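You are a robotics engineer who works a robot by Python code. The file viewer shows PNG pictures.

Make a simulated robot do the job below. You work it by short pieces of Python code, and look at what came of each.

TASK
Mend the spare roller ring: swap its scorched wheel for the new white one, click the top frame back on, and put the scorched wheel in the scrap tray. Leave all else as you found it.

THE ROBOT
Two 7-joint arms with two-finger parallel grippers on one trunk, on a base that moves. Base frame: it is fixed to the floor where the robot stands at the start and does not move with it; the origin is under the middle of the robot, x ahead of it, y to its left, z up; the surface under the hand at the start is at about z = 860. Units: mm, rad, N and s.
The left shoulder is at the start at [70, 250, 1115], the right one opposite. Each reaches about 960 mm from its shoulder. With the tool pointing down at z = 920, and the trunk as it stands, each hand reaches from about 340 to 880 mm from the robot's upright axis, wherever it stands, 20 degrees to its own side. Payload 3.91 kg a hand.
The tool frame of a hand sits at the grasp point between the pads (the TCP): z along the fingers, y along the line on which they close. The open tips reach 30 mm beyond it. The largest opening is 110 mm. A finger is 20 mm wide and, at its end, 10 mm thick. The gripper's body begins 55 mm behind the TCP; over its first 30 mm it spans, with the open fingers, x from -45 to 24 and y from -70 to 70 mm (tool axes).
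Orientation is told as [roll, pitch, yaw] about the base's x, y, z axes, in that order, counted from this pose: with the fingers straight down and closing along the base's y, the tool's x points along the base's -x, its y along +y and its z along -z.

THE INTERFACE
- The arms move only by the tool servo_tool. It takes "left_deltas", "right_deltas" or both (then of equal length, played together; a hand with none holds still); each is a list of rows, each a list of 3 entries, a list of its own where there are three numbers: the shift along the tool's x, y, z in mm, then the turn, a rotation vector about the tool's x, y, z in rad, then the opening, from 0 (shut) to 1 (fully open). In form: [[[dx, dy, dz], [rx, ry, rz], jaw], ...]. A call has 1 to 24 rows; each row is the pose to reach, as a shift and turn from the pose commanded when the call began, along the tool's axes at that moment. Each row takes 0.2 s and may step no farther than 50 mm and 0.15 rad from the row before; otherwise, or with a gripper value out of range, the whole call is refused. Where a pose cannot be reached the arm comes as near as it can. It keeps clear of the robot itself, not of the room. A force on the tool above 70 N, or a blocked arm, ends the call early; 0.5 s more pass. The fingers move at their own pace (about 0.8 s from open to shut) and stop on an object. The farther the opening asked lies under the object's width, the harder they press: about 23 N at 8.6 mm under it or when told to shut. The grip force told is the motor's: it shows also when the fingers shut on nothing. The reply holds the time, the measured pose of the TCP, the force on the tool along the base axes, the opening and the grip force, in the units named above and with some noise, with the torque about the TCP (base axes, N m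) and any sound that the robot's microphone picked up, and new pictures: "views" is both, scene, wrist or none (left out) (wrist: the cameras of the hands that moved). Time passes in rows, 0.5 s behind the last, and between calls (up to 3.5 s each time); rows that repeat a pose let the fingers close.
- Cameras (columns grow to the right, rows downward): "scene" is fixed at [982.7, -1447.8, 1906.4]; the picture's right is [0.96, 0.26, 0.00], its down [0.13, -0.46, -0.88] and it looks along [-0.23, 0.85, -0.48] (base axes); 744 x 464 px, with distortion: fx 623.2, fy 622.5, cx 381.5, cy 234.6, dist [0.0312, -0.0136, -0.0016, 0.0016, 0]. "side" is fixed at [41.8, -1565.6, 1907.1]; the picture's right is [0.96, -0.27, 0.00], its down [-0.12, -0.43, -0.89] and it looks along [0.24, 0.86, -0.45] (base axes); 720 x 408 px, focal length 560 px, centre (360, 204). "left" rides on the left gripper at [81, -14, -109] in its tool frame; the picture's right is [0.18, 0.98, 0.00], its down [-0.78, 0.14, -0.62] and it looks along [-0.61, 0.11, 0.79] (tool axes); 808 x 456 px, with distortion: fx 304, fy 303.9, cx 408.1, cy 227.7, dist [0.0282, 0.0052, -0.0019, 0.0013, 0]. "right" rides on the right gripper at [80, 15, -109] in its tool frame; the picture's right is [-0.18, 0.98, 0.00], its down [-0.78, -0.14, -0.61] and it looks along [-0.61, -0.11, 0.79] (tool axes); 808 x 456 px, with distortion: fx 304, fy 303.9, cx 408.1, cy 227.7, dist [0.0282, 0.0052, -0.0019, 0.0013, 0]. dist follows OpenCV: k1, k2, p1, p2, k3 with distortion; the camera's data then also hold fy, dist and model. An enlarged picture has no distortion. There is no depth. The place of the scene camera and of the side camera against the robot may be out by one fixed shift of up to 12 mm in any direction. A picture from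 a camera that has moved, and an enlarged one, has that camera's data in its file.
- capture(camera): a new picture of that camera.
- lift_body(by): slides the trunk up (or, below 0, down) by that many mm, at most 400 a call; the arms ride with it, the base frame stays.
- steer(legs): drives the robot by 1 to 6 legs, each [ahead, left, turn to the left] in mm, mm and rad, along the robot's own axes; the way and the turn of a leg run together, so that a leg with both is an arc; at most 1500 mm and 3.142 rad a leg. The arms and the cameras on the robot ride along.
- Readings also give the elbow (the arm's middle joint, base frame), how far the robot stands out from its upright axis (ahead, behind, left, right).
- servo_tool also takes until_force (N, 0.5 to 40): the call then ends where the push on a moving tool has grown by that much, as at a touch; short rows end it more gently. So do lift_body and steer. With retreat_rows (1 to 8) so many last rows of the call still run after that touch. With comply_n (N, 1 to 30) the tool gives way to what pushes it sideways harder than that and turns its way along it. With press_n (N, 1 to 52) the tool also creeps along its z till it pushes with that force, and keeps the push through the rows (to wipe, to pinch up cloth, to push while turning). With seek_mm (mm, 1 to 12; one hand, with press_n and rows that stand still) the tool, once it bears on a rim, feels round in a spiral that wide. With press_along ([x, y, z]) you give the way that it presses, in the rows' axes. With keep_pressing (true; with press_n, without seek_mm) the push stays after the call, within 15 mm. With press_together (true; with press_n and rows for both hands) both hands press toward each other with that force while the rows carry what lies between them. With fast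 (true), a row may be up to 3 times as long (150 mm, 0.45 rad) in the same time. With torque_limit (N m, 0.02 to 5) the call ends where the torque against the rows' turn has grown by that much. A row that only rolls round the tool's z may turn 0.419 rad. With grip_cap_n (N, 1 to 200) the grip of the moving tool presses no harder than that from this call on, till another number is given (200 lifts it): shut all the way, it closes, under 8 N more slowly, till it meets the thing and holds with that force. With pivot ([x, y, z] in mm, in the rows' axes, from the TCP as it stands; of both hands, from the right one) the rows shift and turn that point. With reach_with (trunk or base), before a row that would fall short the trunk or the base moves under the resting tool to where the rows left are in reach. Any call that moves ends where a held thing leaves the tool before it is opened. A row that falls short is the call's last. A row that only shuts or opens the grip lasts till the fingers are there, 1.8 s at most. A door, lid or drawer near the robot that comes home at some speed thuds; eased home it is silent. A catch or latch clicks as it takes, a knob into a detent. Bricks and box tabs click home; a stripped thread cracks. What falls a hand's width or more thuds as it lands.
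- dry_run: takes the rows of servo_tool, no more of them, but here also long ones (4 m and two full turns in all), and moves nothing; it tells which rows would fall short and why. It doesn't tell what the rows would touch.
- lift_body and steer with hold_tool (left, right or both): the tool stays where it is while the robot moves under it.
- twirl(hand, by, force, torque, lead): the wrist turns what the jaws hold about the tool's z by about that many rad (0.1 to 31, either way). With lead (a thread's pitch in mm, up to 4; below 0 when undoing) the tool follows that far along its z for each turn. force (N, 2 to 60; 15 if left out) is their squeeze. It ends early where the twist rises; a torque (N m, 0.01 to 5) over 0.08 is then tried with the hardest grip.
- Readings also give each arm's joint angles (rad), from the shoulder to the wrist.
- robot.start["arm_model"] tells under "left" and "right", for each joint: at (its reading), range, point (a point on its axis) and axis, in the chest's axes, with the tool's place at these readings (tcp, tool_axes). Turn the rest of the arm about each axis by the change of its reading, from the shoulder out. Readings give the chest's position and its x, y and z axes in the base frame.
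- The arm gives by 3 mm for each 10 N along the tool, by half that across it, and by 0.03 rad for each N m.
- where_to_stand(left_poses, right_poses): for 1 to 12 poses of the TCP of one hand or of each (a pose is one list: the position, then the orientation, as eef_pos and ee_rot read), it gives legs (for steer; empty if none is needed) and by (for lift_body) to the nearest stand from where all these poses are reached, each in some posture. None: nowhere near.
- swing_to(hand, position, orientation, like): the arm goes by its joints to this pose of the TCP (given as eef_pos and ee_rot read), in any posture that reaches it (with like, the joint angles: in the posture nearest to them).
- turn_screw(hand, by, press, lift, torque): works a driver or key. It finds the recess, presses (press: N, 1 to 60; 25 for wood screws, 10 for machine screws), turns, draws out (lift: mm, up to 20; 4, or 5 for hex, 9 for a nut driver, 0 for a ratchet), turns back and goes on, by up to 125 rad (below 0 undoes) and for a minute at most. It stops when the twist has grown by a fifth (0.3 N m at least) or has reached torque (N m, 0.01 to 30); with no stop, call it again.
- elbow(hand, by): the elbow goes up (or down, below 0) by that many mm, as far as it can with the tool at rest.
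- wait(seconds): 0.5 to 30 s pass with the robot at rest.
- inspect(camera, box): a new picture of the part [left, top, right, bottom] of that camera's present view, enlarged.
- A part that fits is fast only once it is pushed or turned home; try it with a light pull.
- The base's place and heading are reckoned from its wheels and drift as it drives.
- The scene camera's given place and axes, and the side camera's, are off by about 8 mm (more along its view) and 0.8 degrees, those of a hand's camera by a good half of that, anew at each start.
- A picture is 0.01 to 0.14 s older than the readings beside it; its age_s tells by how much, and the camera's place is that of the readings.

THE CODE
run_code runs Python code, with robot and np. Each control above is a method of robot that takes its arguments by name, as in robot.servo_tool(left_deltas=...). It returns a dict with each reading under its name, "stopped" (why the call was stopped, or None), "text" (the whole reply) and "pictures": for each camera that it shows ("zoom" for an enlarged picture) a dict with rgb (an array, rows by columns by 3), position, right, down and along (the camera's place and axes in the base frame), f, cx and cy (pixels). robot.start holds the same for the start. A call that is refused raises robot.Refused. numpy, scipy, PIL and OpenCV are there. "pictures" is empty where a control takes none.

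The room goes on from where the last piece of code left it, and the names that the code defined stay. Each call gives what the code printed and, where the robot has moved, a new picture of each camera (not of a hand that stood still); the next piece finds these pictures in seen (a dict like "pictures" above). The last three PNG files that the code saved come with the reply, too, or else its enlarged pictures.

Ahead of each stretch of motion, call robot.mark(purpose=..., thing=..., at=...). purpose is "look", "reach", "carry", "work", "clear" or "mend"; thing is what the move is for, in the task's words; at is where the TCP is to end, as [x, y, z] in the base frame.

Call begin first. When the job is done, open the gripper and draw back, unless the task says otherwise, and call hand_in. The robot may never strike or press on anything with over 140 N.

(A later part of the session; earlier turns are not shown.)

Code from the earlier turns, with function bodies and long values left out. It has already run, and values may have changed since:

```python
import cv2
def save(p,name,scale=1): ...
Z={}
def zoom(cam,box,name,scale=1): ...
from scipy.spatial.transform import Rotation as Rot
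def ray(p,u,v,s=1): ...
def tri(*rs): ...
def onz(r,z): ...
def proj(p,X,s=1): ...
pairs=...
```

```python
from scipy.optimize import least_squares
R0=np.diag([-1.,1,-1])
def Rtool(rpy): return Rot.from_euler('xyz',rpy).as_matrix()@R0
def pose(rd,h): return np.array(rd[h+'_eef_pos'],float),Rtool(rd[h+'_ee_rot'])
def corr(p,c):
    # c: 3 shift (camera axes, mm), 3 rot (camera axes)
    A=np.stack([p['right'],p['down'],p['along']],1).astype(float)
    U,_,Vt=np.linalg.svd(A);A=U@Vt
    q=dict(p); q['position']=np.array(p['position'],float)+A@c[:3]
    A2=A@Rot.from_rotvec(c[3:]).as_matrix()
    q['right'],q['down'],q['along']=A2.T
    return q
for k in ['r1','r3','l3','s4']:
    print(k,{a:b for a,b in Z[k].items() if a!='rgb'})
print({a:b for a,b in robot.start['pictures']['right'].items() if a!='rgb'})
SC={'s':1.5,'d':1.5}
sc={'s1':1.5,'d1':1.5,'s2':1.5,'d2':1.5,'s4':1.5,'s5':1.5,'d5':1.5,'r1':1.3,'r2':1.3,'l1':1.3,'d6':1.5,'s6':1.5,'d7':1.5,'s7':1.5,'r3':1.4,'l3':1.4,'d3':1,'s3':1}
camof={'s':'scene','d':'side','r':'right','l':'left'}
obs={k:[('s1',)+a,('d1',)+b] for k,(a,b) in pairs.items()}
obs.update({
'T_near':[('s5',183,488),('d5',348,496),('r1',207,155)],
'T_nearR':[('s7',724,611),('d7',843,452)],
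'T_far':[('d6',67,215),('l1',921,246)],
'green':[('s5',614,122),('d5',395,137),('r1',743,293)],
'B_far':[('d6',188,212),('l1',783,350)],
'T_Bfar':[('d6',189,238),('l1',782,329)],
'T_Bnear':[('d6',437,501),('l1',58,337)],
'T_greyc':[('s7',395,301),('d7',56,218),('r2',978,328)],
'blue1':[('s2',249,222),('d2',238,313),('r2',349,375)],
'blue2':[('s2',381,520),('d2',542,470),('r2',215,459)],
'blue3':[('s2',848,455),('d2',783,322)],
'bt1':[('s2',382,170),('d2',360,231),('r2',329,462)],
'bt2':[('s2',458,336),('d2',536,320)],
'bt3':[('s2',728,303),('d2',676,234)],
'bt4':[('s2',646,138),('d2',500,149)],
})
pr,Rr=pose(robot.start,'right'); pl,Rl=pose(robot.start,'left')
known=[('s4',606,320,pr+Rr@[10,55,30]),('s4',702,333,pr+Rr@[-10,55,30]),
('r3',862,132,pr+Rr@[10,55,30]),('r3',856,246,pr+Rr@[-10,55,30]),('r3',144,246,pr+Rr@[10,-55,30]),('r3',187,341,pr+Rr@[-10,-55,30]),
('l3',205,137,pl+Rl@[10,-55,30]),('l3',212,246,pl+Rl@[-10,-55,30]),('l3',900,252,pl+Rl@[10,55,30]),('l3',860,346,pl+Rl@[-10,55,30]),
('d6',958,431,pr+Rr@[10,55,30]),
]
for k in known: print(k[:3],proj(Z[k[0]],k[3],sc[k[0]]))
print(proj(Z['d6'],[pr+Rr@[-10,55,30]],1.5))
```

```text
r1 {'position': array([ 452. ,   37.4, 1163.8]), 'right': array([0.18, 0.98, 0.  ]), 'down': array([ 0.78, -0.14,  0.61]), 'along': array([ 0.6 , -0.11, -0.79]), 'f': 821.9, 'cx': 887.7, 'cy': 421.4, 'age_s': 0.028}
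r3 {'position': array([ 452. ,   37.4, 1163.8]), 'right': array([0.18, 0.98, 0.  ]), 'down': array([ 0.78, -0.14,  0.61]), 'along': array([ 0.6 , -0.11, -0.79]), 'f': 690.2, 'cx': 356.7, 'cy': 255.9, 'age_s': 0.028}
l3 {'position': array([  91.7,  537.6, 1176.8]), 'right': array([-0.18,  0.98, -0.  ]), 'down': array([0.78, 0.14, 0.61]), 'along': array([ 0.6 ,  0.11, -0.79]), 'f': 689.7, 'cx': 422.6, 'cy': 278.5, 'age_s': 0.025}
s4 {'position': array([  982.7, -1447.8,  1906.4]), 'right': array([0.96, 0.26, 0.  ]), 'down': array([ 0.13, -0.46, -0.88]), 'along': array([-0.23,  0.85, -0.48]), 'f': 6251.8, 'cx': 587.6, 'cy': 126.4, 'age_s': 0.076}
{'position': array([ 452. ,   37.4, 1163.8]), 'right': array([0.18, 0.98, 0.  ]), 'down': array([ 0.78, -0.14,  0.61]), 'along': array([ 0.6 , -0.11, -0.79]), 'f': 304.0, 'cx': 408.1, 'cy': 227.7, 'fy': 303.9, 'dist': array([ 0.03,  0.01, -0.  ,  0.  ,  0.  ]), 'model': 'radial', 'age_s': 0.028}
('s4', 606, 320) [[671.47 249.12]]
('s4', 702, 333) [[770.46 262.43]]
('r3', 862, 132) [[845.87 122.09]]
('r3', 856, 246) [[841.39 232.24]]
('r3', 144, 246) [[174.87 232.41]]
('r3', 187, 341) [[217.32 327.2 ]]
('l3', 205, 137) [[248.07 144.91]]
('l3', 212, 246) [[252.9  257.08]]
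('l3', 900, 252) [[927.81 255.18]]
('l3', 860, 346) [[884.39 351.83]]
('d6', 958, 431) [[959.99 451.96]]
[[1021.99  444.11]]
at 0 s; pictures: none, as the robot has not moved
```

```python
cams=['scene','side','left','right']
sig={'scene':[8,8,10,.012,.012,.012],'side':[8,8,10,.012,.012,.012],'left':[3,3,5,.007,.007,.007],'right':[3,3,5,.007,.007,.007]}
def angres(p,u,v,s,X):
    return (proj(p,X,s)[0]-[u,v])
names=list(obs)
X0=np.array([tri(*[ray(Z[a],u,v,sc[a]) for a,u,v in obs[k]])[0] for k in names])
kn=[('s4',606,320,'right',(1,1)),('s4',702,333,'right',(-1,1)),
('r3',862,132,'right',(1,1)),('r3',856,246,'right',(-1,1)),('r3',144,246,'right',(1,-1)),('r3',187,341,'right',(-1,-1)),
('l3',205,137,'left',(1,-1)),('l3',212,246,'left',(-1,-1)),('l3',900,252,'left',(1,1)),('l3',860,346,'left',(-1,1)),('d6',961,432,'right',(1,1))]
def res(x):
    C={c:x[6*i:6*i+6] for i,c in enumerate(cams)}; zT,fw,fg,fz=x[24:28]; X=x[28:].reshape(-1,3)
    P={a:corr(Z[a],C[camof[a[0]]]) for a in sc}
    r=[C[c]/sig[c] for c in cams]
    r.append([(zT-860)/4,(fw-9.7)/.3,(fg-55)/.7,(fz-30)/1])
    for k,Xk in zip(names,X):
        for a,u,v in obs[k]: r.append(angres(P[a],u,v,sc[a],Xk)/2.5)
        if k.startswith('T_'): r.append([(Xk[2]-zT)/1.0])
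    for a,u,v,h,(sx,sy) in kn:
        p,R=pose(robot.start,h); r.append(angres(P[a],u,v,sc[a],p+R@[sx*fw,sy*fg,fz])/3)
    return np.concatenate(r)
sol=least_squares(res,np.r_[np.zeros(24),860,9.7,55,30,X0.ravel()],loss='soft_l1',x_scale='jac')
x=sol.x; print(sol.cost)
CAL={c:x[6*i:6*i+6] for i,c in enumerate(cams)}
for c in cams: print(c,CAL[c][:3],CAL[c][3:]*1000)
print(x[24:28])
PT=dict(zip(names,x[28:].reshape(-1,3)))
for k in names: print(k,PT[k])
print(np.round(res(x)[28:],1))
```

```text
19.070299467960943
scene [4.31 9.66 2.4 ] [ 13.54   4.87 -11.63]
side [  5.15  -1.26 -14.23] [-3.32 -3.36  3.48]
left [ 5.08  0.78 -0.96] [-3.88  2.72 -1.76]
right [ 2.01 -2.39  6.38] [ 2.38 -2.13 -5.26]
[859.48   9.75  56.41  29.75]
hubtop [518.11 532.18 894.08]
scorch_a(outer,-y..) [582.62 433.75 883.96]
scorch_b [606.17 454.98 883.12]
scorch_c [585.97 477.79 883.6 ]
scorch_d [561.73 457.79 884.48]
scorch_a_bot [582.76 434.93 870.87]
far_1 [540.84 647.85 882.4 ]
far_2 [570.7  635.7  884.06]
far_3 [560.83 604.79 883.92]
far_4 [530.54 617.69 882.4 ]
T_near [ 500.6  -236.1   859.25]
T_nearR [ 980.68 -143.22  859.28]
T_far [322.99 665.95 858.74]
green [559.28 -98.24 877.35]
B_far [365.99 629.04 870.35]
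T_Bfar [365.98 629.36 859.34]
T_Bnear [413.99 383.06 860.12]
T_greyc [765.29  91.04 860.22]
blue1 [749.45 -84.43 866.03]
blue2 [ 775.   -133.34  865.4 ]
blue3 [ 823.77 -107.78  865.85]
bt1 [765.27 -90.8  881.29]
bt2 [ 779.86 -117.76  880.38]
bt3 [ 808.19 -102.89  880.4 ]
bt4 [793.54 -74.77 880.37]
[ 0.  -0.3  0.1  0.4  0.  -0.6  0.1  0.8  0.  -0.   0.   0.  -0.   0.4 -0.1 -0.6  0.  -0.3  0.1  0.4 -0.   0.1 -0.  -0.1  0.  -0.   0.   0.  -0.
  0.7 -0.1 -1.  -0.   0.3 -0.1 -0.4  0.  -0.5  0.1  0.7  0.8  0.3 -0.  -0.5 -0.5 -0.6 -0.2 -0.3  0.2  0.2 -0.4 -0.2 -0.4 -0.6 -0.3  0.2 -0.7 -0.3
  0.1 -0.5  0.2  0.2  1.  -0.1  0.2  0.   0.2  0.  -0.2 -0.1 -0.1 -0.1  0.1  0.4  0.2 -0.1  0.6  0.4  0.1 -0.1  0.6  0.1 -0.1  0.7  0.2  0.2 -0.8
  0.1 -0.1  2.   0.5 -0.9  0.   0.8 -0.9 -0.8  0.  -0.1  0.   0.1 -1.3  0.3  1.3 -0.6  2.5 -0.2 -0.   0.4 -0.1 -0.5  0.  -0.1  0.   0.2 -0.   0.2
 -0.  -0.2 -0.1 -0.3  0.  -0.  -0.2  0.1 -0.2 -0.6 -0.   0.   0.6  0.1 -0.1  0.   0.1  0.2  0.3 -0.2  0.  -0.2  0.8 -0.1]
at 0 s; pictures: none, as the robot has not moved
```

```python
def cp(name): return corr(Z[name],CAL[camof[name[0]]])
def cr(name,u,v): return ray(cp(name),u,v,sc[name])
uax=np.array([-0.193,0.981]); nax=np.array([0.981,0.193])
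for uv in [(724,0),(790,300),(760,170)]:
    X=onz(cr('l3',*uv),0); print('wall foot',X,X[:2]@uax,X[:2]@nax)
for uv in [(300,298),(700,293)]:
    X=onz(cr('l3',*uv),0); print('wall2 foot',X,X[:2]@uax,X[:2]@nax)
# wheel in cradle
print('pin ends',tri(cr('s2',450,254),cr('d2',462,268)))
print('wheel top',onz(cr('s2',545,178),888),onz(cr('d2',515,180),888))
print('tray',[onz(cr('s3',*uv),888) for uv in [(205,68),(548,90),(537,327),(180,300)]])
print('tray',tri(cr('s3',205,68),cr('d3',160,122)),tri(cr('s3',548,90),cr('d3',392,62)),tri(cr('s3',537,327),cr('d3',567,207)),tri(cr('s3',180,300),cr('d3',330,277)))
sc['s8']=1.5;sc['d8']=1.5
zoom('scene',[400,175,500,305],'s8',1.5); zoom('side',[380,165,470,245],'d8',1.5)
sc['s9']=1.5
zoom('scene',[402,221,422,237],'s9',1.5)
```

```text
wall foot [396.93 757.07   0.  ] 666.0780207555252 535.5056156005702
wall foot [784.82 960.72   0.  ] 790.9965332434423 955.3319294025371
wall foot [597.39 860.33   0.  ] 728.6870563623073 752.0833962566652
wall2 foot [908.36 264.51   0.  ] 84.17338031597467 942.1558838710578
wall2 foot [796.59 829.87   0.  ] 660.3651870184037 941.6218206092444
pin ends (array([ 775.82, -101.64,  879.57]), [0.055931204707843324, 0.05593120470805073])
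wheel top [785.27 -95.77 888.  ] [786.61 -94.23 888.  ]
tray [array([665.87,  27.5 , 888.  ]), array([740.11,  40.36, 888.  ]), array([755.34, -47.43, 888.  ]), array([681.14, -59.08, 888.  ])]
tray (array([665.  ,  31.48, 885.21]), [0.05387717302605529, 0.0538771730259268]) (array([738.81,  48.13, 882.68]), [0.046658434730606324, 0.04665843473065355]) (array([754.09, -39.64, 883.88]), [1.2058282146014287, 1.2058282146012016]) (array([680.42, -55.79, 885.73]), [0.09912780366782402, 0.09912780366750454])
at 0 s; pictures: s8.png, d8.png, s9.png
```

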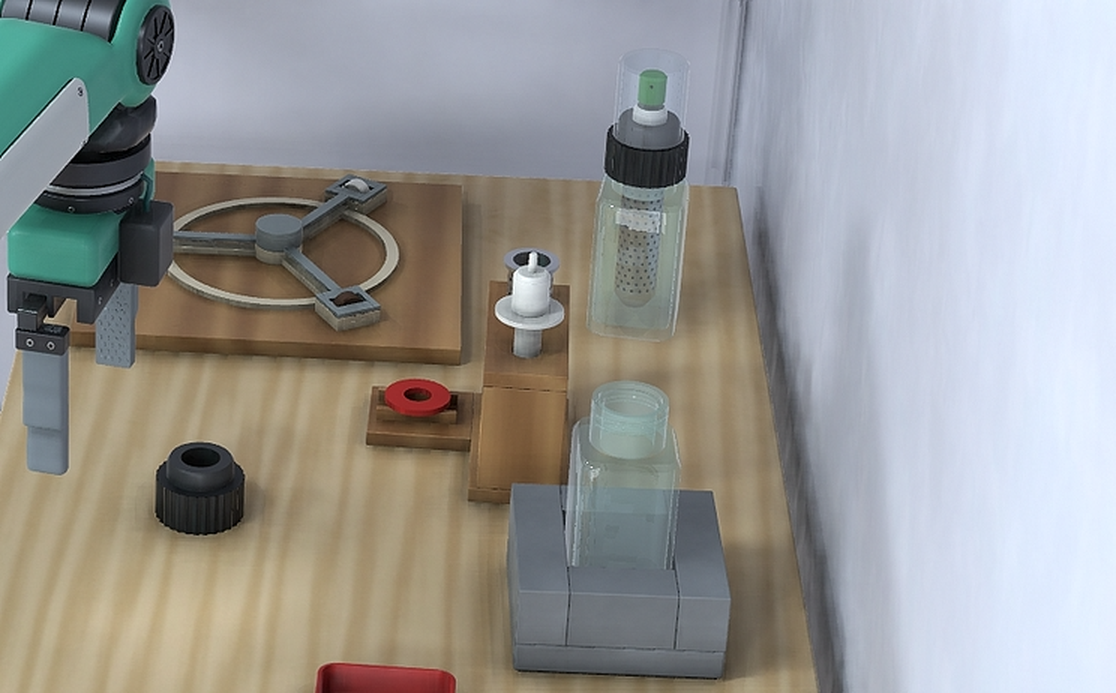

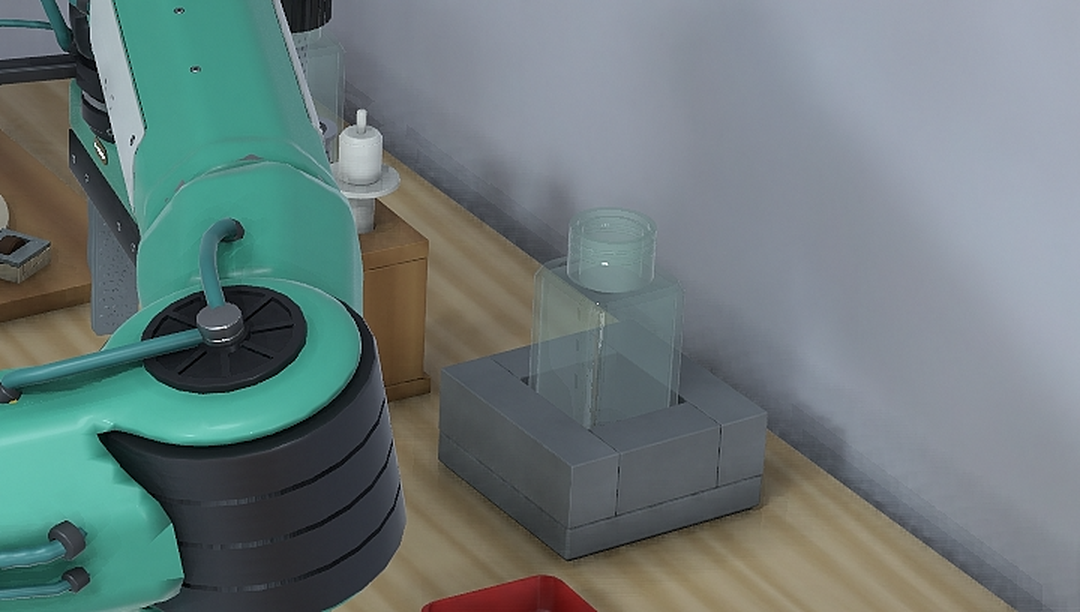

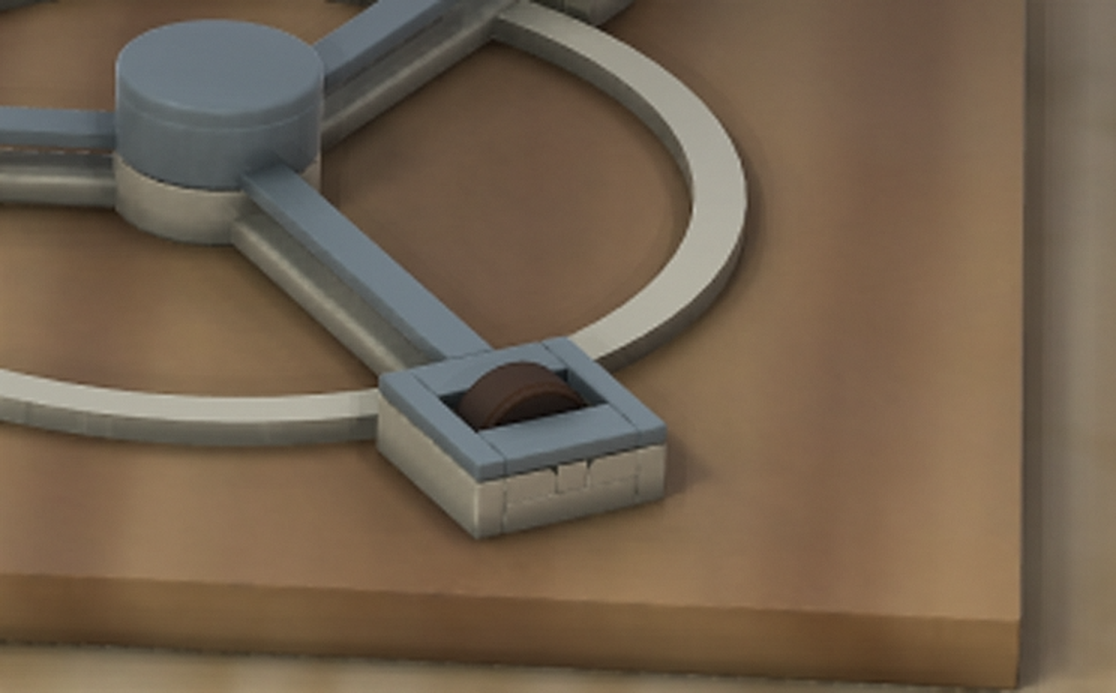

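```python
print('pump top',tri(cr('s8',532,254),cr('d8',361,112)))
print('bottle top',tri(cr('s8',630,403),cr('d8',611,226)))
print('stand corner',tri(cr('s8',568,390),cr('d8',428,239)))
b=onz(cr('s8',633,325),860);print('tall bottle foot',b)
o,d=cr('s8',654,58); t=(b[1]-o[1])/d[1];print(o+t*d)
print('black',onz(cr('s8',199,510),860))
sc['s10']=1.5;sc['d10']=1.5;sc['l4']=1.4
zoom('scene',[0,300,340,464],'s10',1.5); zoom('side',[190,250,440,408],'d10',1.5); zoom('left',[100,0,520,236],'l4',1.4)
```

```text
pump top (array([ 727.35,  299.1 , 1014.  ]), [0.25283849876300457, 0.25283849876307707])
bottle top (array([ 808.  ,  159.93, 1002.15]), [0.9672165909670357, 0.967216590967068])
stand corner (array([758.  , 274.33, 944.83]), [4.033049958409234, 4.033049958409135])
tall bottle foot [765.42 519.94 860.  ]
[ 764.47  519.94 1053.64]
black [550.06 207.56 860.  ]
at 0 s; pictures: s10.png, d10.png, l4.png
```

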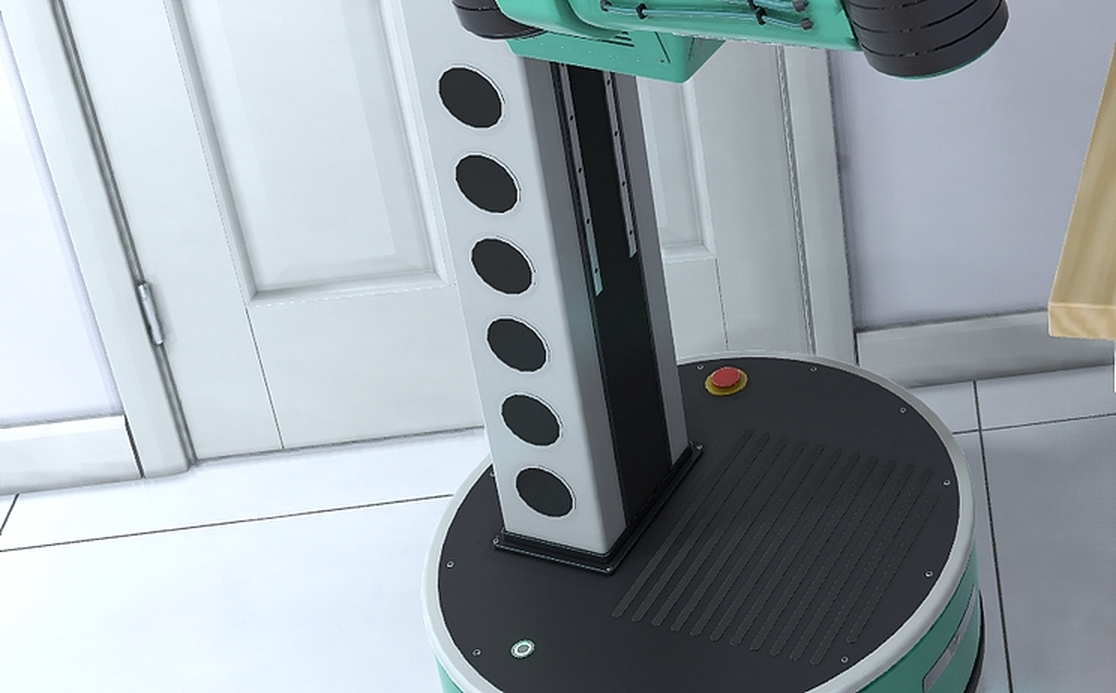

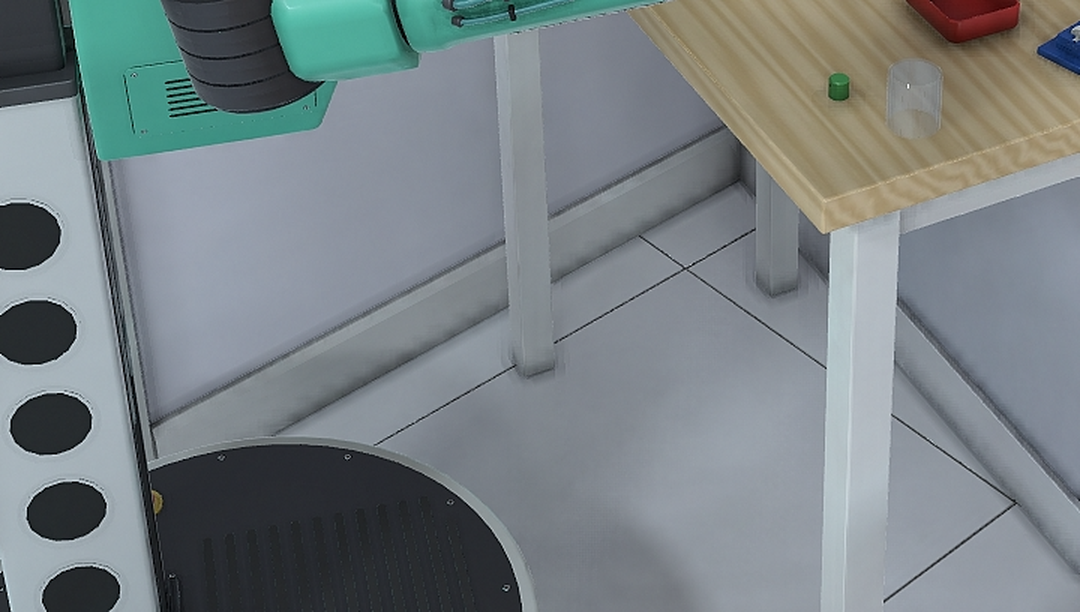

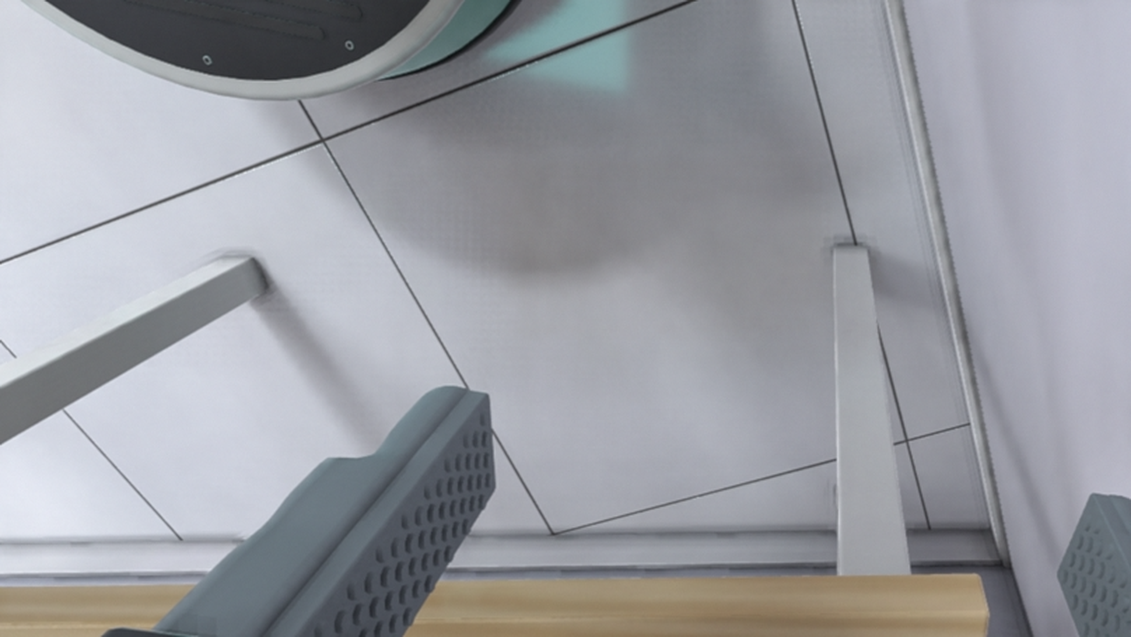

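```python
W=[]
for n,uv in [('s10',(140,478)),('s10',(20,493)),('s10',(975,380)),('s10',(1110,366)),('d10',(285,436)),('d10',(640,236)),('d10',(738,182)),('l4',(884,0)),('l4',(990,530))]:
    X=onz(cr(n,*uv),0);W.append(X[:2]);print(n,X)
W=np.array(W);m=W.mean(0);U,s_,Vt=np.linalg.svd(W-m);wn=Vt[1]*np.sign(Vt[1][1]);wd=wn@m;print(wn,wd,W@wn)
print('legs',onz(cr('d10',527,377),0),onz(cr('l4',835,246),0),onz(cr('l4',225,256),0))
AM=robot.start['arm_model']
def fk(h,q):
    m=AM[h];R=np.eye(3);t=np.zeros(3);pts=[]
    for i in range(7):
        p=np.array(m['point'][i]);a=np.array(m['axis'][i]);a=a/np.linalg.norm(a)
        pts.append(R@p+t)
        Ri=Rot.from_rotvec(a*(q[i]-m['at'][i])).as_matrix()
        t=t+R@(p-Ri@p);R=R@Ri
    return R@np.array(m['tcp'])+t,R@np.array(m['tool_axes']).T,np.array(pts)
def Rz(a): return Rot.from_euler('z',a).as_matrix()
def ik(h,P,R,q0,base=(0,0,0),zc=1114.3,w=0.5):
    B=Rz(base[2]);o=np.array([base[0],base[1],zc])+B@[4,2,0]
    Pc=B.T@(np.array(P)-o);Rc=B.T@R;rg=np.array(AM[h]['range'])
    def f(q):
        p,Rq,_=fk(h,q);return np.r_[p-Pc,300*Rot.from_matrix(Rq@Rc.T).as_rotvec(),w*(q-q0)]
    s=least_squares(f,np.clip(q0,rg[:,0]+.031,rg[:,1]-.031),bounds=(rg[:,0]+.03,rg[:,1]-.03))
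    pts=fk(h,s.x)[2]@B.T+o
    return s.x,np.linalg.norm(s.fun[:6]),pts
def track(h,poses,q0,n=8):
    q=np.array(q0,float)
    for (P0,y0,b0),(P1,y1,b1) in zip(poses[:-1],poses[1:]):
        for t in np.linspace(0,1,n+1)[1:]:
            q,e,pts=ik(h,np.array(P0)*(1-t)+np.array(P1)*t,Rtool([0,0,y0*(1-t)+y1*t]),q,np.array(b0)*(1-t)+np.array(b1)*t)
        print(h,P1,round(y1,2),'q',q,'err',round(e,1),'elbow',pts[3],'wall gap',round(wd-wn@pts[3][:2]))
    return q
qL=robot.start['left_joint angles'];qR=robot.start['right_joint angles']
for b in [(60,150,.15),(90,60,.35),(100,120,0.2)]:
    print(b)
    track('left',[((171,551,1067),0,(0,0,0)),((518,532,1000),0,b),((518,532,915),0,b),((330,480,1000),0,b)],qL)
    track('right',[((534,24,1053),0,(0,0,0)),((584,254,1053),0.2,b),((584,456,911),.72,b),((710,-5,930),0,b),((787,-96,911),-1.08,b),((584,456,911),.72,b)],qR)
```

```text
s10 [-897.71  108.43    0.  ]
s10 [-1023.63    44.13    -0.  ]
s10 [ 58.46 581.86   0.  ]
s10 [227.08 661.07   0.  ]
d10 [ 71.85 576.94   0.  ]
d10 [596.74 848.3   -0.  ]
d10 [765.99 933.36   0.  ]
l4 [116.1  615.97   0.  ]
l4 [777.03 946.93   0.  ]
[-0.45  0.9 ] 494.60991283320664 [497.13 495.68 494.84 490.6  484.46 493.47 494.19 499.69 501.43]
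legs [385.41 601.65  -0.  ] [385.63 610.63   0.  ] [ 544.84 -190.94    0.  ]
(60, 150, 0.15)
left (518, 532, 1000) 0 q [ 1.45 -0.37  1.23  1.7   1.63  1.98  1.68] err 142.0 elbow [ 484.1   338.87 1076.  ] wall gap 407
left (518, 532, 915) 0 q [ 0.62 -0.37  0.5   1.96  2.37  1.98  2.2 ] err 119.2 elbow [342.47 309.06 819.11] wall gap 371
left (330, 480, 1000) 0 q [ 0.11 -0.37  0.14  2.48  2.36  1.98  2.28] err 224.2 elbow [175.23 277.43 745.97] wall gap 324
right (584, 254, 1053) 0.2 q [ 1.76  0.26 -1.48  1.65 -1.37  1.7  -1.79] err 0.0 elbow [ 558.51 -111.98 1191.07] wall gap 844
right (584, 456, 911) 0.72 q [ 1.57 -0.26 -1.61  1.06 -1.55  1.53 -2.39] err 0.0 elbow [ 525.93   90.28 1114.15] wall gap 648
right (710, -5, 930) 0 q [ 1.61  0.79 -1.62  1.66 -1.54  1.55 -2.12] err 0.0 elbow [ 498.48 -309.14 1126.99] wall gap 994
right (787, -96, 911) -1.08 q [ 1.59  0.82 -1.64  1.37 -1.55  1.52 -1.36] err 0.0 elbow [ 491.73 -319.16 1118.73] wall gap 999
right (584, 456, 911) 0.72 q [ 1.57 -0.26 -1.61  1.06 -1.55  1.53 -2.39] err 0.0 elbow [ 525.93   90.27 1113.9 ] wall gap 648
(90, 60, 0.35)
left (518, 532, 1000) 0 q [ 1.34 -0.37  1.06  1.49  1.82  1.98  1.77] err 129.4 elbow [ 462.85  326.12 1039.25] wall gap 409
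left (518, 532, 915) 0 q [ 0.76 -0.37  0.55  1.76  2.34  1.98  2.07] err 99.8 elbow [372.05 286.13 854.62] wall gap 404
left (330, 480, 1000) 0 q [ 1.48 -0.37  1.21  2.39  1.37  1.98  0.76] err 132.0 elbow [ 469.11  329.58 1087.99] wall gap 409
right (584, 254, 1053) 0.2 q [ 1.77  0.29 -1.49  1.68 -1.36  1.69 -1.59] err 0.0 elbow [ 631.52 -110.18 1193.94] wall gap 875
right (584, 456, 911) 0.72 q [ 1.57 -0.23 -1.62  0.99 -1.54  1.53 -2.29] err 0.0 elbow [ 564.34   86.24 1114.84] wall gap 669
right (710, -5, 930) 0 q [ 1.63  0.93 -1.64  1.87 -1.54  1.55 -1.86] err 0.0 elbow [ 585.44 -353.86 1128.5 ] wall gap 1072
right (787, -96, 911) -1.08 q [ 1.6   1.04 -1.66  1.66 -1.56  1.52 -1.09] err 0.0 elbow [ 561.84 -389.62 1120.69] wall gap 1094
right (584, 456, 911) 0.72 q [ 1.57 -0.23 -1.62  0.99 -1.54  1.53 -2.29] err 0.0 elbow [ 564.36   86.22 1114.3 ] wall gap 669
(100, 120, 0.2)
left (518, 532, 1000) 0 q [ 1.45 -0.37  1.24  1.8   1.6   1.98  1.53] err 135.8 elbow [ 514.25  329.9  1077.14] wall gap 428
left (518, 532, 915) 0 q [ 0.62 -0.37  0.54  2.    2.34  1.98  2.08] err 122.0 elbow [373.25 293.47 818.18] wall gap 398
left (330, 480, 1000) 0 q [ 1.46 -0.37  1.13  2.48  1.22  1.98  0.78] err 109.3 elbow [ 514.79  329.22 1084.46] wall gap 429
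right (584, 254, 1053) 0.2 q [ 1.77  0.25 -1.47  1.72 -1.35  1.69 -1.65] err 0.0 elbow [ 610.25 -112.46 1194.97] wall gap 867
right (584, 456, 911) 0.72 q [ 1.57 -0.26 -1.62  1.12 -1.54  1.53 -2.28] err 0.0 elbow [ 566.92   86.16 1116.07] wall gap 670
right (710, -5, 930) 0 q [ 1.63  0.85 -1.63  1.83 -1.54  1.54 -1.97] err 0.0 elbow [ 547.19 -337.7  1129.54] wall gap 1041
right (787, -96, 911) -1.08 q [ 1.6   0.93 -1.66  1.59 -1.55  1.51 -1.21] err 0.0 elbow [ 529.53 -361.69 1121.46] wall gap 1054
right (584, 456, 911) 0.72 q [ 1.57 -0.26 -1.62  1.12 -1.55  1.53 -2.28] err 0.0 elbow [ 566.93   86.14 1115.49] wall gap 670
at 0 s; pictures: none, as the robot has not moved
```

```python
import time
def rod(a,t):
    K=np.array([[0,-a[2],a[1]],[a[2],0,-a[0]],[-a[1],a[0],0]]);return np.eye(3)+np.sin(t)*K+(1-np.cos(t))*K@K
MM={h:(np.array(AM[h]['point']),np.array(AM[h]['axis'])/np.linalg.norm(AM[h]['axis'],axis=1)[:,None],np.array(AM[h]['at']),np.array(AM[h]['tcp']),Rot.from_matrix(np.array(AM[h]['tool_axes']).T).as_matrix(),np.array(AM[h]['range'])) for h in AM}
def fkj(h,q):
    P,A,at,tcp,TA,rg=MM[h];R=np.eye(3);t=np.zeros(3);pts=[];ax=[]
    for i in range(7):
        pts.append(R@P[i]+t);ax.append(R@A[i]);Ri=rod(A[i],q[i]-at[i]);t=t+R@(P[i]-Ri@P[i]);R=R@Ri
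    p=R@tcp+t;pts=np.array(pts);ax=np.array(ax)
    J=np.r_[np.cross(ax,p-pts).T,300*ax.T]
    return p,R@TA,pts,J
def ik3(h,P,R,q0,q3,base,zc):
    B=Rz(base[2]);o=np.array([base[0],base[1],zc])+B@[4,2,0]
    Pc=B.T@(np.array(P)-o);Rc=B.T@R;q=np.array(q0,float);q[2]=q3;idx=[0,1,3,4,5,6]
    for it in range(25):
        p,Rq,pts,J=fkj(h,q);e=np.r_[Pc-p,300*cv2.Rodrigues(Rc@Rq.T)[0].ravel()]
        if np.linalg.norm(e)<0.5: break
        Jr=J[:,idx];d=np.linalg.solve(Jr.T@Jr+100*np.eye(6),Jr.T@e);d*=min(1,0.5/np.abs(d).max());q[idx]+=d
    rg=MM[h][5];mar=np.min(np.minimum(q-rg[:,0],rg[:,1]-q))
    return q,np.linalg.norm(e),mar,np.r_[pts,[p]]@B.T+o
def chain(pts):
    return np.concatenate([np.linspace(pts[a],pts[b],12) for a,b in [(1,3),(3,5),(5,7)]])
def clear(a,b):
    A=chain(a);B=chain(b);return np.linalg.norm(A[:,None]-B[None],axis=2).min()
t0=time.time()
for b,zc in [((60,150,.15),1114),((150,100,0.),1114),((200,100,-.1),1114),((150,100,0.),1250),((120,120,0.1),1250),((200,130,0.),1300),((100,60,.25),1114)]:
    print('base',b,zc)
    qr,e,m,pR=ik3('right',(584,456,911),Rtool([0,0,.72]),qR,-1.6,b,zc);print('  right',qr,round(e,1),round(m,2),pR[3])
    for P in [(518,532,914),(370,500,980),(380,520,1100)]:
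        q=qL;out=[]
        for q3 in np.arange(1.0,2.56,0.25):
            q,e,m,pL=ik3('left',P,Rtool([0,0,0]),q,q3,b,zc)
            if e<1 and m>0.02: out.append((round(q3,2),round(m,2),pL[3].round().tolist(),round(clear(pL,pR))))
        print('  ',P,out)
print(time.time()-t0)
```

```text
base (60, 150, 0.15) 1114
  right [ 1.56 -0.25 -1.6   1.06 -1.56  1.54 -2.39] 0.1 0.15 [ 526.01   90.07 1110.75]
   (518, 532, 914) []
   (370, 500, 980) []
   (380, 520, 1100) []
base (150, 100, 0.0) 1114
  right [ 1.55 -0.58 -1.6   0.93 -1.57  1.55 -2.35] 0.0 -0.18 [ 542.63   87.86 1109.55]
   (518, 532, 914) [(np.float64(2.25), np.float64(0.11), [532.0, 250.0, 1345.0], 83), (np.float64(2.5), np.float64(0.07), [471.0, 356.0, 1427.0], 98)]
   (370, 500, 980) []
   (380, 520, 1100) [(np.float64(1.0), np.float64(0.04), [594.0, 233.0, 1195.0], 83)]
base (200, 100, -0.1) 1114
  right [ 1.55 -0.7  -1.6   0.98 -1.57  1.55 -2.29] 0.0 -0.29 [ 564.51   86.02 1109.  ]
   (518, 532, 914) [(np.float64(1.5), np.float64(0.04), [662.0, 194.0, 1060.0], 22), (np.float64(1.75), np.float64(0.04), [663.0, 200.0, 1181.0], 34), (np.float64(2.0), np.float64(0.04), [633.0, 242.0, 1304.0], 64), (np.float64(2.25), np.float64(0.04), [552.0, 345.0, 1422.0], 92)]
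   (370, 500, 980) []
   (380, 520, 1100) []
base (150, 100, 0.0) 1250
  right [ 1.2  -0.6  -1.6   0.82 -1.92  1.5  -2.42] 0.1 -0.2 [ 517.14   92.97 1134.68]
   (518, 532, 914) [(np.float64(2.25), np.float64(0.08), [599.0, 240.0, 1318.0], 70), (np.float64(2.5), np.float64(0.07), [587.0, 334.0, 1409.0], 89)]
   (370, 500, 980) []
   (380, 520, 1100) []
base (120, 120, 0.1) 1250
  right [ 1.25 -0.41 -1.6   0.96 -1.87  1.49 -2.37] 0.0 -0.01 [ 535.28   90.5  1137.67]
   (518, 532, 914) [(np.float64(2.5), np.float64(0.06), [532.0, 289.0, 1383.0], 89)]
   (370, 500, 980) []
   (380, 520, 1100) []
base (200, 130, 0.0) 1300
  right [ 1.03 -0.49 -1.6   1.06 -2.1   1.54 -2.3 ] 0.1 -0.09 [ 564.22   86.61 1123.16]
   (518, 532, 914) [(np.float64(2.5), np.float64(0.07), [659.0, 320.0, 1373.0], 76)]
   (370, 500, 980) []
   (380, 520, 1100) []
base (100, 60, 0.25) 1114
  right [ 1.56 -0.38 -1.6   0.88 -1.56  1.55 -2.35] 0.4 0.02 [ 540.67   87.71 1110.07]
   (518, 532, 914) [(np.float64(2.5), np.float64(0.02), [430.0, 262.0, 1342.0], 94)]
   (370, 500, 980) [(np.float64(2.5), np.float64(0.03), [336.0, 241.0, 1433.0], 218)]
   (380, 520, 1100) [(np.float64(2.5), np.float64(0.07), [239.0, 236.0, 1483.0], 214)]
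0.2835071086883545
at 0 s; pictures: none, as the robot has not moved
```

```python
def scan(h,P,yaw,b,zc,q3s,seed):
    q=np.array(seed);out=[]
    for q3 in q3s:
        q2,e,m,p=ik3(h,P,Rtool([0,0,yaw]),q,q3,b,zc)
        if e<1: q=q2
        if e<1 and m>0.03: out.append((float(q3),m,p,q2))
    return out
seedL=np.array([0.4,0.0,0.,1.6,3.14,1.5,0.]);seedL2=np.array([0.4,0.0,0.,1.6,0.,-1.5,0.])
# follow the left arm's present wrist family down to q3=0
q=np.array(qL)
for q3 in np.arange(1.2,-1.3,-0.3):
    q,e,m,p=ik3('left',(518,532,914),Rtool([0,0,0]),q,q3,(110,150,.3),1430);print(round(q3,1),q,round(e,1),round(m,2),p[3])
```

```text
1.2 [ 0.66 -0.78  1.2   1.69  2.23  1.34  1.98] 0.2 -0.38 [ 361.56  209.93 1200.12]
0.9 [ 0.46 -0.7   0.9   1.69  2.36  1.48  2.1 ] 0.0 -0.29 [ 320.1   222.37 1151.87]
0.6 [ 0.28 -0.54  0.6   1.69  2.53  1.62  2.27] 0.0 -0.14 [ 270.7   256.01 1101.61]
0.3 [ 0.16 -0.31  0.3   1.69  2.79  1.75  2.52] 0.0 0.07 [ 216.01  322.42 1056.84]
-0.0 [ 0.12 -0.02 -0.    1.69  3.12  1.81  2.84] 0.0 -0.26 [ 169.99  424.08 1036.2 ]
-0.3 [ 0.16  0.28 -0.3   1.69  3.46  1.76  3.17] 0.5 -0.6 [ 150.46  535.23 1053.24]
-0.6 [ 0.29  0.51 -0.6   1.69  3.73  1.64  3.42] 0.0 -0.86 [ 158.87  623.35 1096.29]
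-0.9 [ 0.46  0.67 -0.9   1.69  3.91  1.5   3.6 ] 0.0 -1.05 [ 181.34  681.14 1146.36]
-1.2 [ 0.66  0.75 -1.2   1.69  4.05  1.36  3.72] 0.4 -1.18 [ 209.33  716.17 1195.19]
at 0 s; pictures: none, as the robot has not moved
```

```python
import itertools
def wallgap(pts): return (wd+12-chain(pts)[:,:2]@wn).min()
fam={'in':(np.array([0.66,-0.3,1.2,1.69,2.2,1.34,1.98]),[0.3,0.5,0.7,0.9,1.2,1.5,1.8,2.1,2.4]),
     'down':(np.array([0.12,0,0,1.69,0,-1.8,-0.3]),[0.6,0.3,0,-0.3,-0.6]),
     'out':(np.array([1.6,0.8,-1.6,1.6,-1.5,1.5,-1.0]),[-1.6,-1.9,-2.2,-2.45])}
resu=[]
t0=time.time()
for bx,by,bh,zc in itertools.product([40,100,160,220],[60,110,160,210],[0,.15,.3,.45],[1114,1280,1400,1490]):
    b=(bx,by,bh)
    if wd-wn@[bx,by]<290+50 or nax@[bx,by]>250: continue
    sr=scan('right',(584,456,911),.72,b,zc,[-1.6,-1.3,-1.9],qR)
    if not sr: continue
    br=max(sr,key=lambda t:t[1])
    if br[3][3]<0.7: continue
    for f,(seed,q3s) in fam.items():
        sl=[s for s in scan('left',(518,532,914),0,b,zc,q3s,seed) if wallgap(s[2])>110]
        if not sl: continue
        sp=[s for s in scan('left',(370,500,960),0,b,zc,q3s,seed) if wallgap(s[2])>110 and clear(s[2],br[2])>150]
        if not sp: continue
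        a=max(sl,key=lambda t:t[1]);c=max(sp,key=lambda t:t[1])
        resu.append((min(a[1],c[1],br[1]),f,b,zc,round(br[1],2),a[0],round(a[1],2),round(wallgap(a[2])),c[0],round(c[1],2),round(wallgap(c[2])),round(clear(c[2],br[2]))))
print(time.time()-t0)
for f in fam:
    for r in sorted([r for r in resu if r[1]==f],key=lambda r:-r[0])[:8]: print([float(np.round(x,2)) if isinstance(x,(float,np.floating)) else x for x in r])
```

```text
2.979759693145752
[0.31, 'down', (220, 160, 0.45), 1490, 0.41, -0.3, 0.36, 143, 0.0, 0.31, 211, 218]
[0.27, 'down', (220, 110, 0.45), 1490, 0.27, -0.3, 0.39, 146, 0.0, 0.3, 193, 218]
[0.25, 'down', (160, 160, 0.45), 1490, 0.42, -0.3, 0.36, 150, 0.0, 0.25, 185, 218]
[0.25, 'down', (220, 160, 0.3), 1490, 0.25, 0.0, 0.35, 198, 0.0, 0.31, 134, 218]
[0.24, 'down', (160, 110, 0.45), 1490, 0.27, -0.3, 0.39, 157, 0.0, 0.24, 215, 218]
[0.24, 'down', (160, 160, 0.3), 1490, 0.24, 0.0, 0.35, 198, 0.0, 0.29, 155, 218]
[0.23, 'down', (160, 210, 0.3), 1490, 0.39, 0.0, 0.27, 154, 0.0, 0.23, 154, 218]
[0.23, 'down', (100, 210, 0.45), 1490, 0.56, -0.3, 0.34, 113, -0.3, 0.23, 113, 218]
at 0 s; pictures: none, as the robot has not moved
```

```python
def m6(h,q):
    rg=MM[h][5];return np.minimum(q-rg[:,0],rg[:,1]-q)[:6].min()
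def scan6(h,P,yaw,b,zc,q3s,seed):
    q=np.array(seed);out=[]
    for q3 in q3s:
        q2,e,m,p=ik3(h,P,Rtool([0,0,yaw]),q,q3,b,zc)
        if e<1:
            q=q2;m=m6(h,q2)
            if m>0.02: out.append((float(q3),m,p,q2))
    return out
resu=[];t0=time.time()
seed=fam['in'][0];q3s=np.r_[np.arange(1.5,0.1,-0.1)]
for bx,by,bh,zc in itertools.product([100,140,180,220,260],[60,100,140,180,220],[0,.1,.2,.3,.4],[1250,1340,1420,1490]):
    b=(bx,by,bh)
    if wd-wn@[bx,by]<290+45 or nax@[bx,by]>290: continue
    sr=scan6('right',(584,456,911),.72,b,zc,[-1.6,-1.3,-1.9],qR)
    if not sr: continue
    br=max(sr,key=lambda t:t[1])
    if br[3][3]<0.6: continue
    sl=[s for s in scan6('left',(518,532,914),0.6,b,zc,q3s,seed) if wallgap(s[2])>100]
    if not sl: continue
    a=max(sl,key=lambda t:t[1]);best=None
    for P in [(370,500,960),(350,520,960),(400,560,960)]:
        sp=[s for s in scan6('left',P,0.6,b,zc,q3s,seed) if wallgap(s[2])>100 and clear(s[2],br[2])>150]
        if sp:
            c=max(sp,key=lambda t:t[1])
            if best is None or c[1]>best[0][1]: best=(c,P)
    if best is None: continue
    c,P=best
    resu.append((min(a[1],c[1],br[1]),b,zc,br[1],a[0],a[1],wallgap(a[2]),P,c[0],c[1],wallgap(c[2]),clear(c[2],br[2])))
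print(time.time()-t0)
for r in sorted(resu,key=lambda r:-r[0])[:25]: print([float(np.round(x,2)) if isinstance(x,(float,np.floating)) else x for x in r])
```

```text
5.885121583938599
[0.08, (140, 60, 0.4), 1420, 0.11, 0.4, 0.08, 261.1, (400, 560, 960), 0.6, 0.08, 183.45, 211.35]
[0.06, (100, 100, 0.4), 1420, 0.23, 0.3, 0.09, 215.56, (400, 560, 960), 0.4, 0.06, 183.45, 211.33]
[0.06, (100, 140, 0.4), 1420, 0.36, 0.2, 0.07, 179.75, (400, 560, 960), 0.3, 0.06, 179.75, 211.34]
[0.05, (140, 100, 0.3), 1420, 0.11, 0.5, 0.05, 243.13, (400, 560, 960), 0.6, 0.05, 183.45, 211.33]
[0.04, (100, 100, 0.3), 1420, 0.08, 0.4, 0.08, 225.3, (400, 560, 960), 0.6, 0.04, 183.45, 211.35]
[0.04, (140, 140, 0.4), 1420, 0.37, 0.2, 0.05, 197.58, (370, 500, 960), 0.2, 0.04, 197.58, 218.46]
[0.04, (140, 100, 0.4), 1420, 0.25, 0.3, 0.06, 233.38, (400, 560, 960), 0.5, 0.04, 183.45, 211.34]
[0.04, (220, 60, 0.4), 1420, 0.11, 0.5, 0.07, 261.1, (400, 560, 960), 0.7, 0.04, 183.46, 211.35]
[0.04, (100, 140, 0.3), 1490, 0.13, 0.4, 0.07, 189.5, (400, 560, 960), 0.5, 0.04, 183.45, 211.35]
[0.04, (100, 180, 0.3), 1420, 0.35, 0.2, 0.06, 153.69, (400, 560, 960), 0.3, 0.04, 153.69, 211.34]
[0.03, (140, 140, 0.4), 1490, 0.3, 0.3, 0.06, 197.58, (400, 560, 960), 0.4, 0.03, 183.45, 211.36]
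[0.03, (180, 60, 0.4), 1420, 0.12, 0.5, 0.06, 261.1, (400, 560, 960), 0.6, 0.03, 183.46, 211.35]
[0.03, (100, 140, 0.2), 1420, 0.08, 0.5, 0.04, 201.6, (400, 560, 960), 0.6, 0.03, 183.45, 211.3]
[0.03, (140, 100, 0.4), 1490, 0.16, 0.4, 0.07, 233.38, (400, 560, 960), 0.5, 0.03, 183.45, 211.36]
[0.03, (220, 100, 0.4), 1420, 0.24, 0.4, 0.05, 261.1, (400, 560, 960), 0.6, 0.03, 183.46, 211.34]
[0.03, (140, 140, 0.3), 1420, 0.24, 0.3, 0.04, 207.32, (400, 560, 960), 0.5, 0.03, 183.45, 211.34]
[0.03, (100, 140, 0.4), 1490, 0.28, 0.3, 0.06, 179.75, (350, 520, 960), 0.3, 0.03, 179.75, 242.6]
[0.03, (100, 220, 0.2), 1420, 0.33, 0.2, 0.04, 129.99, (400, 560, 960), 0.3, 0.03, 129.99, 211.33]
[0.02, (260, 60, 0.4), 1420, 0.1, 0.5, 0.02, 261.1, (400, 560, 960), 0.8, 0.03, 183.46, 206.92]
[0.02, (180, 140, 0.4), 1420, 0.36, 0.2, 0.02, 215.4, (400, 560, 960), 0.4, 0.03, 183.45, 211.34]
[0.02, (180, 100, 0.4), 1420, 0.25, 0.4, 0.03, 251.21, (400, 560, 960), 0.5, 0.02, 183.45, 211.35]
[0.02, (100, 180, 0.3), 1490, 0.27, 0.3, 0.06, 153.69, (370, 500, 960), 0.2, 0.02, 153.69, 218.48]
[0.02, (100, 140, 0.3), 1420, 0.22, 0.3, 0.06, 189.5, (400, 560, 960), 0.4, 0.02, 183.45, 211.33]
[0.02, (140, 180, 0.4), 1490, 0.42, 0.2, 0.04, 161.77, (400, 560, 960), 0.3, 0.02, 161.77, 211.28]
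at 0 s; pictures: none, as the robot has not moved
```

```python
def body(h,q,b,zc):
    p,R,pts,J=fkj(h,q);B=Rz(b[2]);o=np.array([b[0],b[1],zc])+B@[4,2,0]
    tp=np.array([[sx,sy,z] for sx in(-45,24) for sy in(-70,70) for z in(-55,-90)]+[[0,65,30],[0,-65,30],[105,0,-110]])
    return np.r_[pts,[p]]@B.T+o,(p+tp@R.T)@B.T+o
def simswing(h,qa,qb,b,zc,verbose=False):
    A=body(h,qa,b,zc)[0][7];Bp=body(h,qb,b,zc)[0][7];dev=0;g=1e9;zmin=1e9
    for t in np.linspace(0,1,21):
        pts,tp=body(h,qa*(1-t)+qb*t,b,zc);P=pts[7]
        s=np.clip((P-A)@(Bp-A)/((Bp-A)@(Bp-A)),0,1);dv=np.linalg.norm(P-A-s*(Bp-A));dev=max(dev,dv)
        gg=min(wallgap(pts)-55,(wd+12-tp[:,:2]@wn).min());g=min(g,gg);zmin=min(zmin,P[2])
        if verbose: print(round(t,2),P.round(),pts[3].round(),round(dv),round(gg))
    return round(dev),round(g),round(zmin)
qL=np.array(qL);qR=np.array(qR)
for P in [(500,230,1100),(560,200,1200),(450,150,1100)]:
  for yaw in [0,0.6,-0.6]:
    q,e,m,p=ik3('left',P,Rtool([0,0,yaw]),fam['down'][0],0,(0,0,0),1490)
    print(P,yaw,q,round(m,2),simswing('left',qL,q,(0,0,0),1490))
q,e,m,p=ik3('left',(500,230,1100),Rtool([0,0,0]),fam['down'][0],0,(0,0,0),1490)
simswing('left',qL,q,(0,0,0),1490,True)
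print(robot.where_to_stand(left_poses=[[518,532,914,0,0,0.3],[370,500,960,0,0,0.3]],right_poses=[[584,456,911,0,0,.72],[710,-5,930,0,0,0],[787,-96,911,0,0,-1.08]]))
```

```text
(500, 230, 1100) 0 [ 0.22 -0.07  0.    1.92 -0.08 -2.14 -0.03] -0.14 (490, -77, 1100)
(500, 230, 1100) 0.6 [ 0.22 -0.07  0.    1.92 -0.08 -2.14  0.57] -0.14 (490, -77, 1100)
(500, 230, 1100) -0.6 [ 0.22 -0.07  0.    1.92 -0.08 -2.14 -0.63] -0.14 (490, -75, 1100)
(560, 200, 1200) 0 [ 0.49 -0.16  0.    1.83 -0.19 -2.32 -0.05] -0.31 (504, -79, 1200)
(560, 200, 1200) 0.6 [ 0.49 -0.16  0.    1.83 -0.19 -2.32  0.55] -0.31 (504, -80, 1200)
(560, 200, 1200) -0.6 [ 0.49 -0.16  0.    1.83 -0.19 -2.32 -0.65] -0.31 (504, -78, 1200)
(450, 150, 1100) 0 [ 0.08 -0.41  0.    2.03 -0.47 -2.08 -0.2 ] -0.07 (465, -54, 1100)
(450, 150, 1100) 0.6 [ 0.08 -0.41  0.    2.03 -0.47 -2.08  0.4 ] -0.07 (465, -55, 1100)
(450, 150, 1100) -0.6 [ 0.08 -0.41  0.    2.03 -0.47 -2.08 -0.8 ] -0.07 (465, -52, 1100)
0.0 [ 167.  552. 1445.] [ 433.  295. 1655.] 0 14
0.05 [ 130.  576. 1466.] [ 446.  292. 1624.] 49 -14
0.1 [ 100.  597. 1503.] [ 456.  289. 1591.] 99 -48
0.15 [  84.  614. 1553.] [ 463.  285. 1558.] 149 -70
0.2 [  85.  624. 1610.] [ 468.  282. 1525.] 198 -77
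0.25 [ 104.  628. 1670.] [ 469.  279. 1491.] 245 -67
0.3 [ 142.  624. 1726.] [ 468.  275. 1457.] 291 -43
0.35 [ 198.  612. 1773.] [ 464.  272. 1423.] 334 -8
0.4 [ 268.  593. 1804.] [ 457.  268. 1389.] 375 40
0.45 [ 347.  568. 1816.] [ 447.  265. 1356.] 412 98
0.5 [ 429.  537. 1807.] [ 434.  261. 1325.] 447 162
0.55 [ 509.  502. 1775.] [ 419.  257. 1294.] 477 218
0.6 [ 579.  465. 1723.] [ 400.  254. 1264.] 490 258
0.65 [ 636.  426. 1653.] [ 380.  250. 1237.] 481 258
0.7 [ 674.  389. 1569.] [ 357.  246. 1211.] 451 258
0.75 [ 692.  353. 1478.] [ 331.  242. 1187.] 401 258
0.8 [ 688.  321. 1385.] [ 304.  238. 1166.] 335 258
0.85 [ 664.  293. 1297.] [ 275.  234. 1147.] 257 258
0.9 [ 622.  268. 1217.] [ 244.  230. 1131.] 172 258
0.95 [ 566.  247. 1151.] [ 212.  226. 1117.] 85 258
1.0 [ 500.  230. 1100.] [ 178.  222. 1106.] 0 258
{'stopped': None, 'text': 'legs: [[75.0, 225.0, 0.0], [0.0, 0.0, 0.262]]\nby: 0.0', 'legs': [[75.0, 225.0, 0.0], [0.0, 0.0, 0.262]], 'by': 0.0, 'pictures': {}}
at 0 s; pictures: scene, side
```

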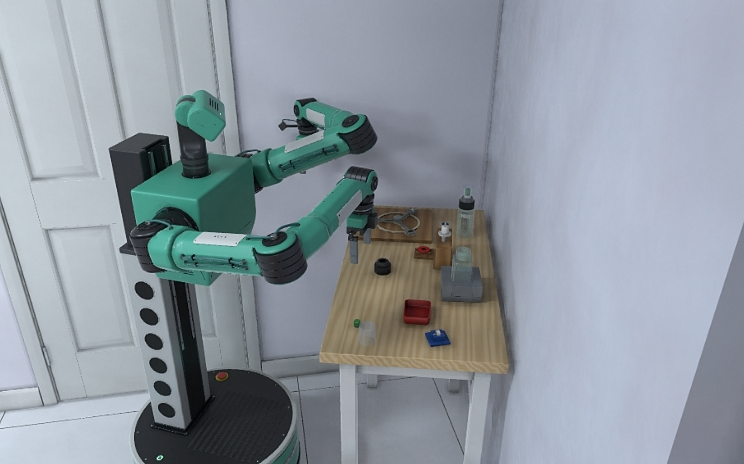

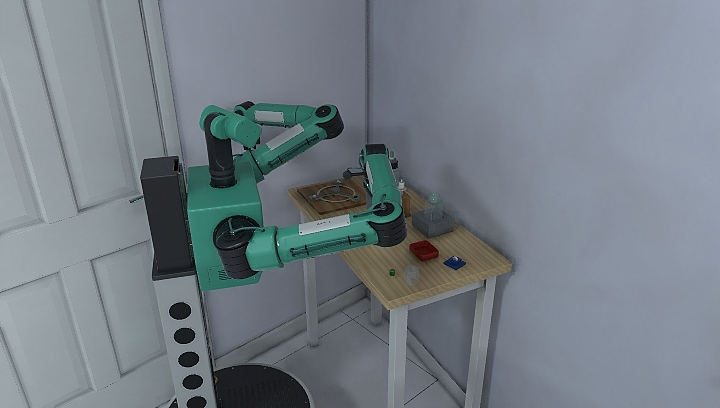

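```python
from scipy.optimize import minimize
def best(h,P,R,b,zc,q3s,seed):
    q=np.array(seed);bb=(-1,None,None)
    for q3 in q3s:
        q2,e,m,p=ik3(h,P,R,q,q3,b,zc)
        if e<1:
            q=q2;m=m6(h,q2)
            if h=='right': m=min(m,q2[3]-0.55)
            if m>bb[0]: bb=(m,q2,p)
    return bb
def score(x,verbose=False):
    b=x[:3]*[100,100,0.3];zc=min(x[3]*100+1400,1490)
    pen=max(0,335-(wd-wn@b[:2]))+max(0,335-np.linalg.norm(b[:2]-[552,-185]))+max(0,nax@b[:2]-330)
    r=best('right',(584,456,911),Rtool([0,0,.72]),b,zc,[-1.6,-1.4,-1.8],qR)
    l=best('left',(518,532,914),Rtool([0,0,.9]),b,zc,np.arange(1.0,0.1,-0.04),fam['in'][0])
    l2=best('left',(518,532,945),Rtool([0,0,.9]),b,zc,np.arange(1.0,0.1,-0.04),fam['in'][0])
    if verbose: print(b,zc,'pen',pen,'\n R',r[0],r[1],'\n L',l[0],l[1],'\n L2',l2[0],l2[1])
    return -min(r[0],l[0],l2[0])+pen/200
for x0 in [(1.4,.6,1.33,.2),(2.4,.1,1.8,0)]:
    s=minimize(score,np.array(x0),method='Nelder-Mead',options=dict(maxfev=250,initial_simplex=np.array(x0)+np.r_[np.zeros((1,4)),0.3*np.eye(4)]));score(s.x,True)
```

```text
[122.77  19.36   0.48] 1379.0131163588114 pen 0 
 R 0.11437000957705512 [ 1.1  -0.29 -1.6   0.67 -1.94  1.29 -2.37] 
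 L 0.11427115627649809 [ 0.42 -0.29  0.4   1.52  2.72  1.81  3.18] 
 L2 0.11715153530842826 [ 0.43 -0.27  0.36  1.57  2.74  1.89  3.19]
[220.44 -24.28   0.59] 1389.801772501433 pen 0 
 R 0.11622731774910267 [ 1.06 -0.29 -1.6   0.77 -2.01  1.31 -2.15] 
 L 0.11622510236153077 [ 0.36 -0.29  0.44  1.59  2.73  1.81  3.01] 
 L2 0.11624003712821973 [ 0.37 -0.27  0.4   1.65  2.74  1.89  3.02]
at 0 s; pictures: none, as the robot has not moved
```

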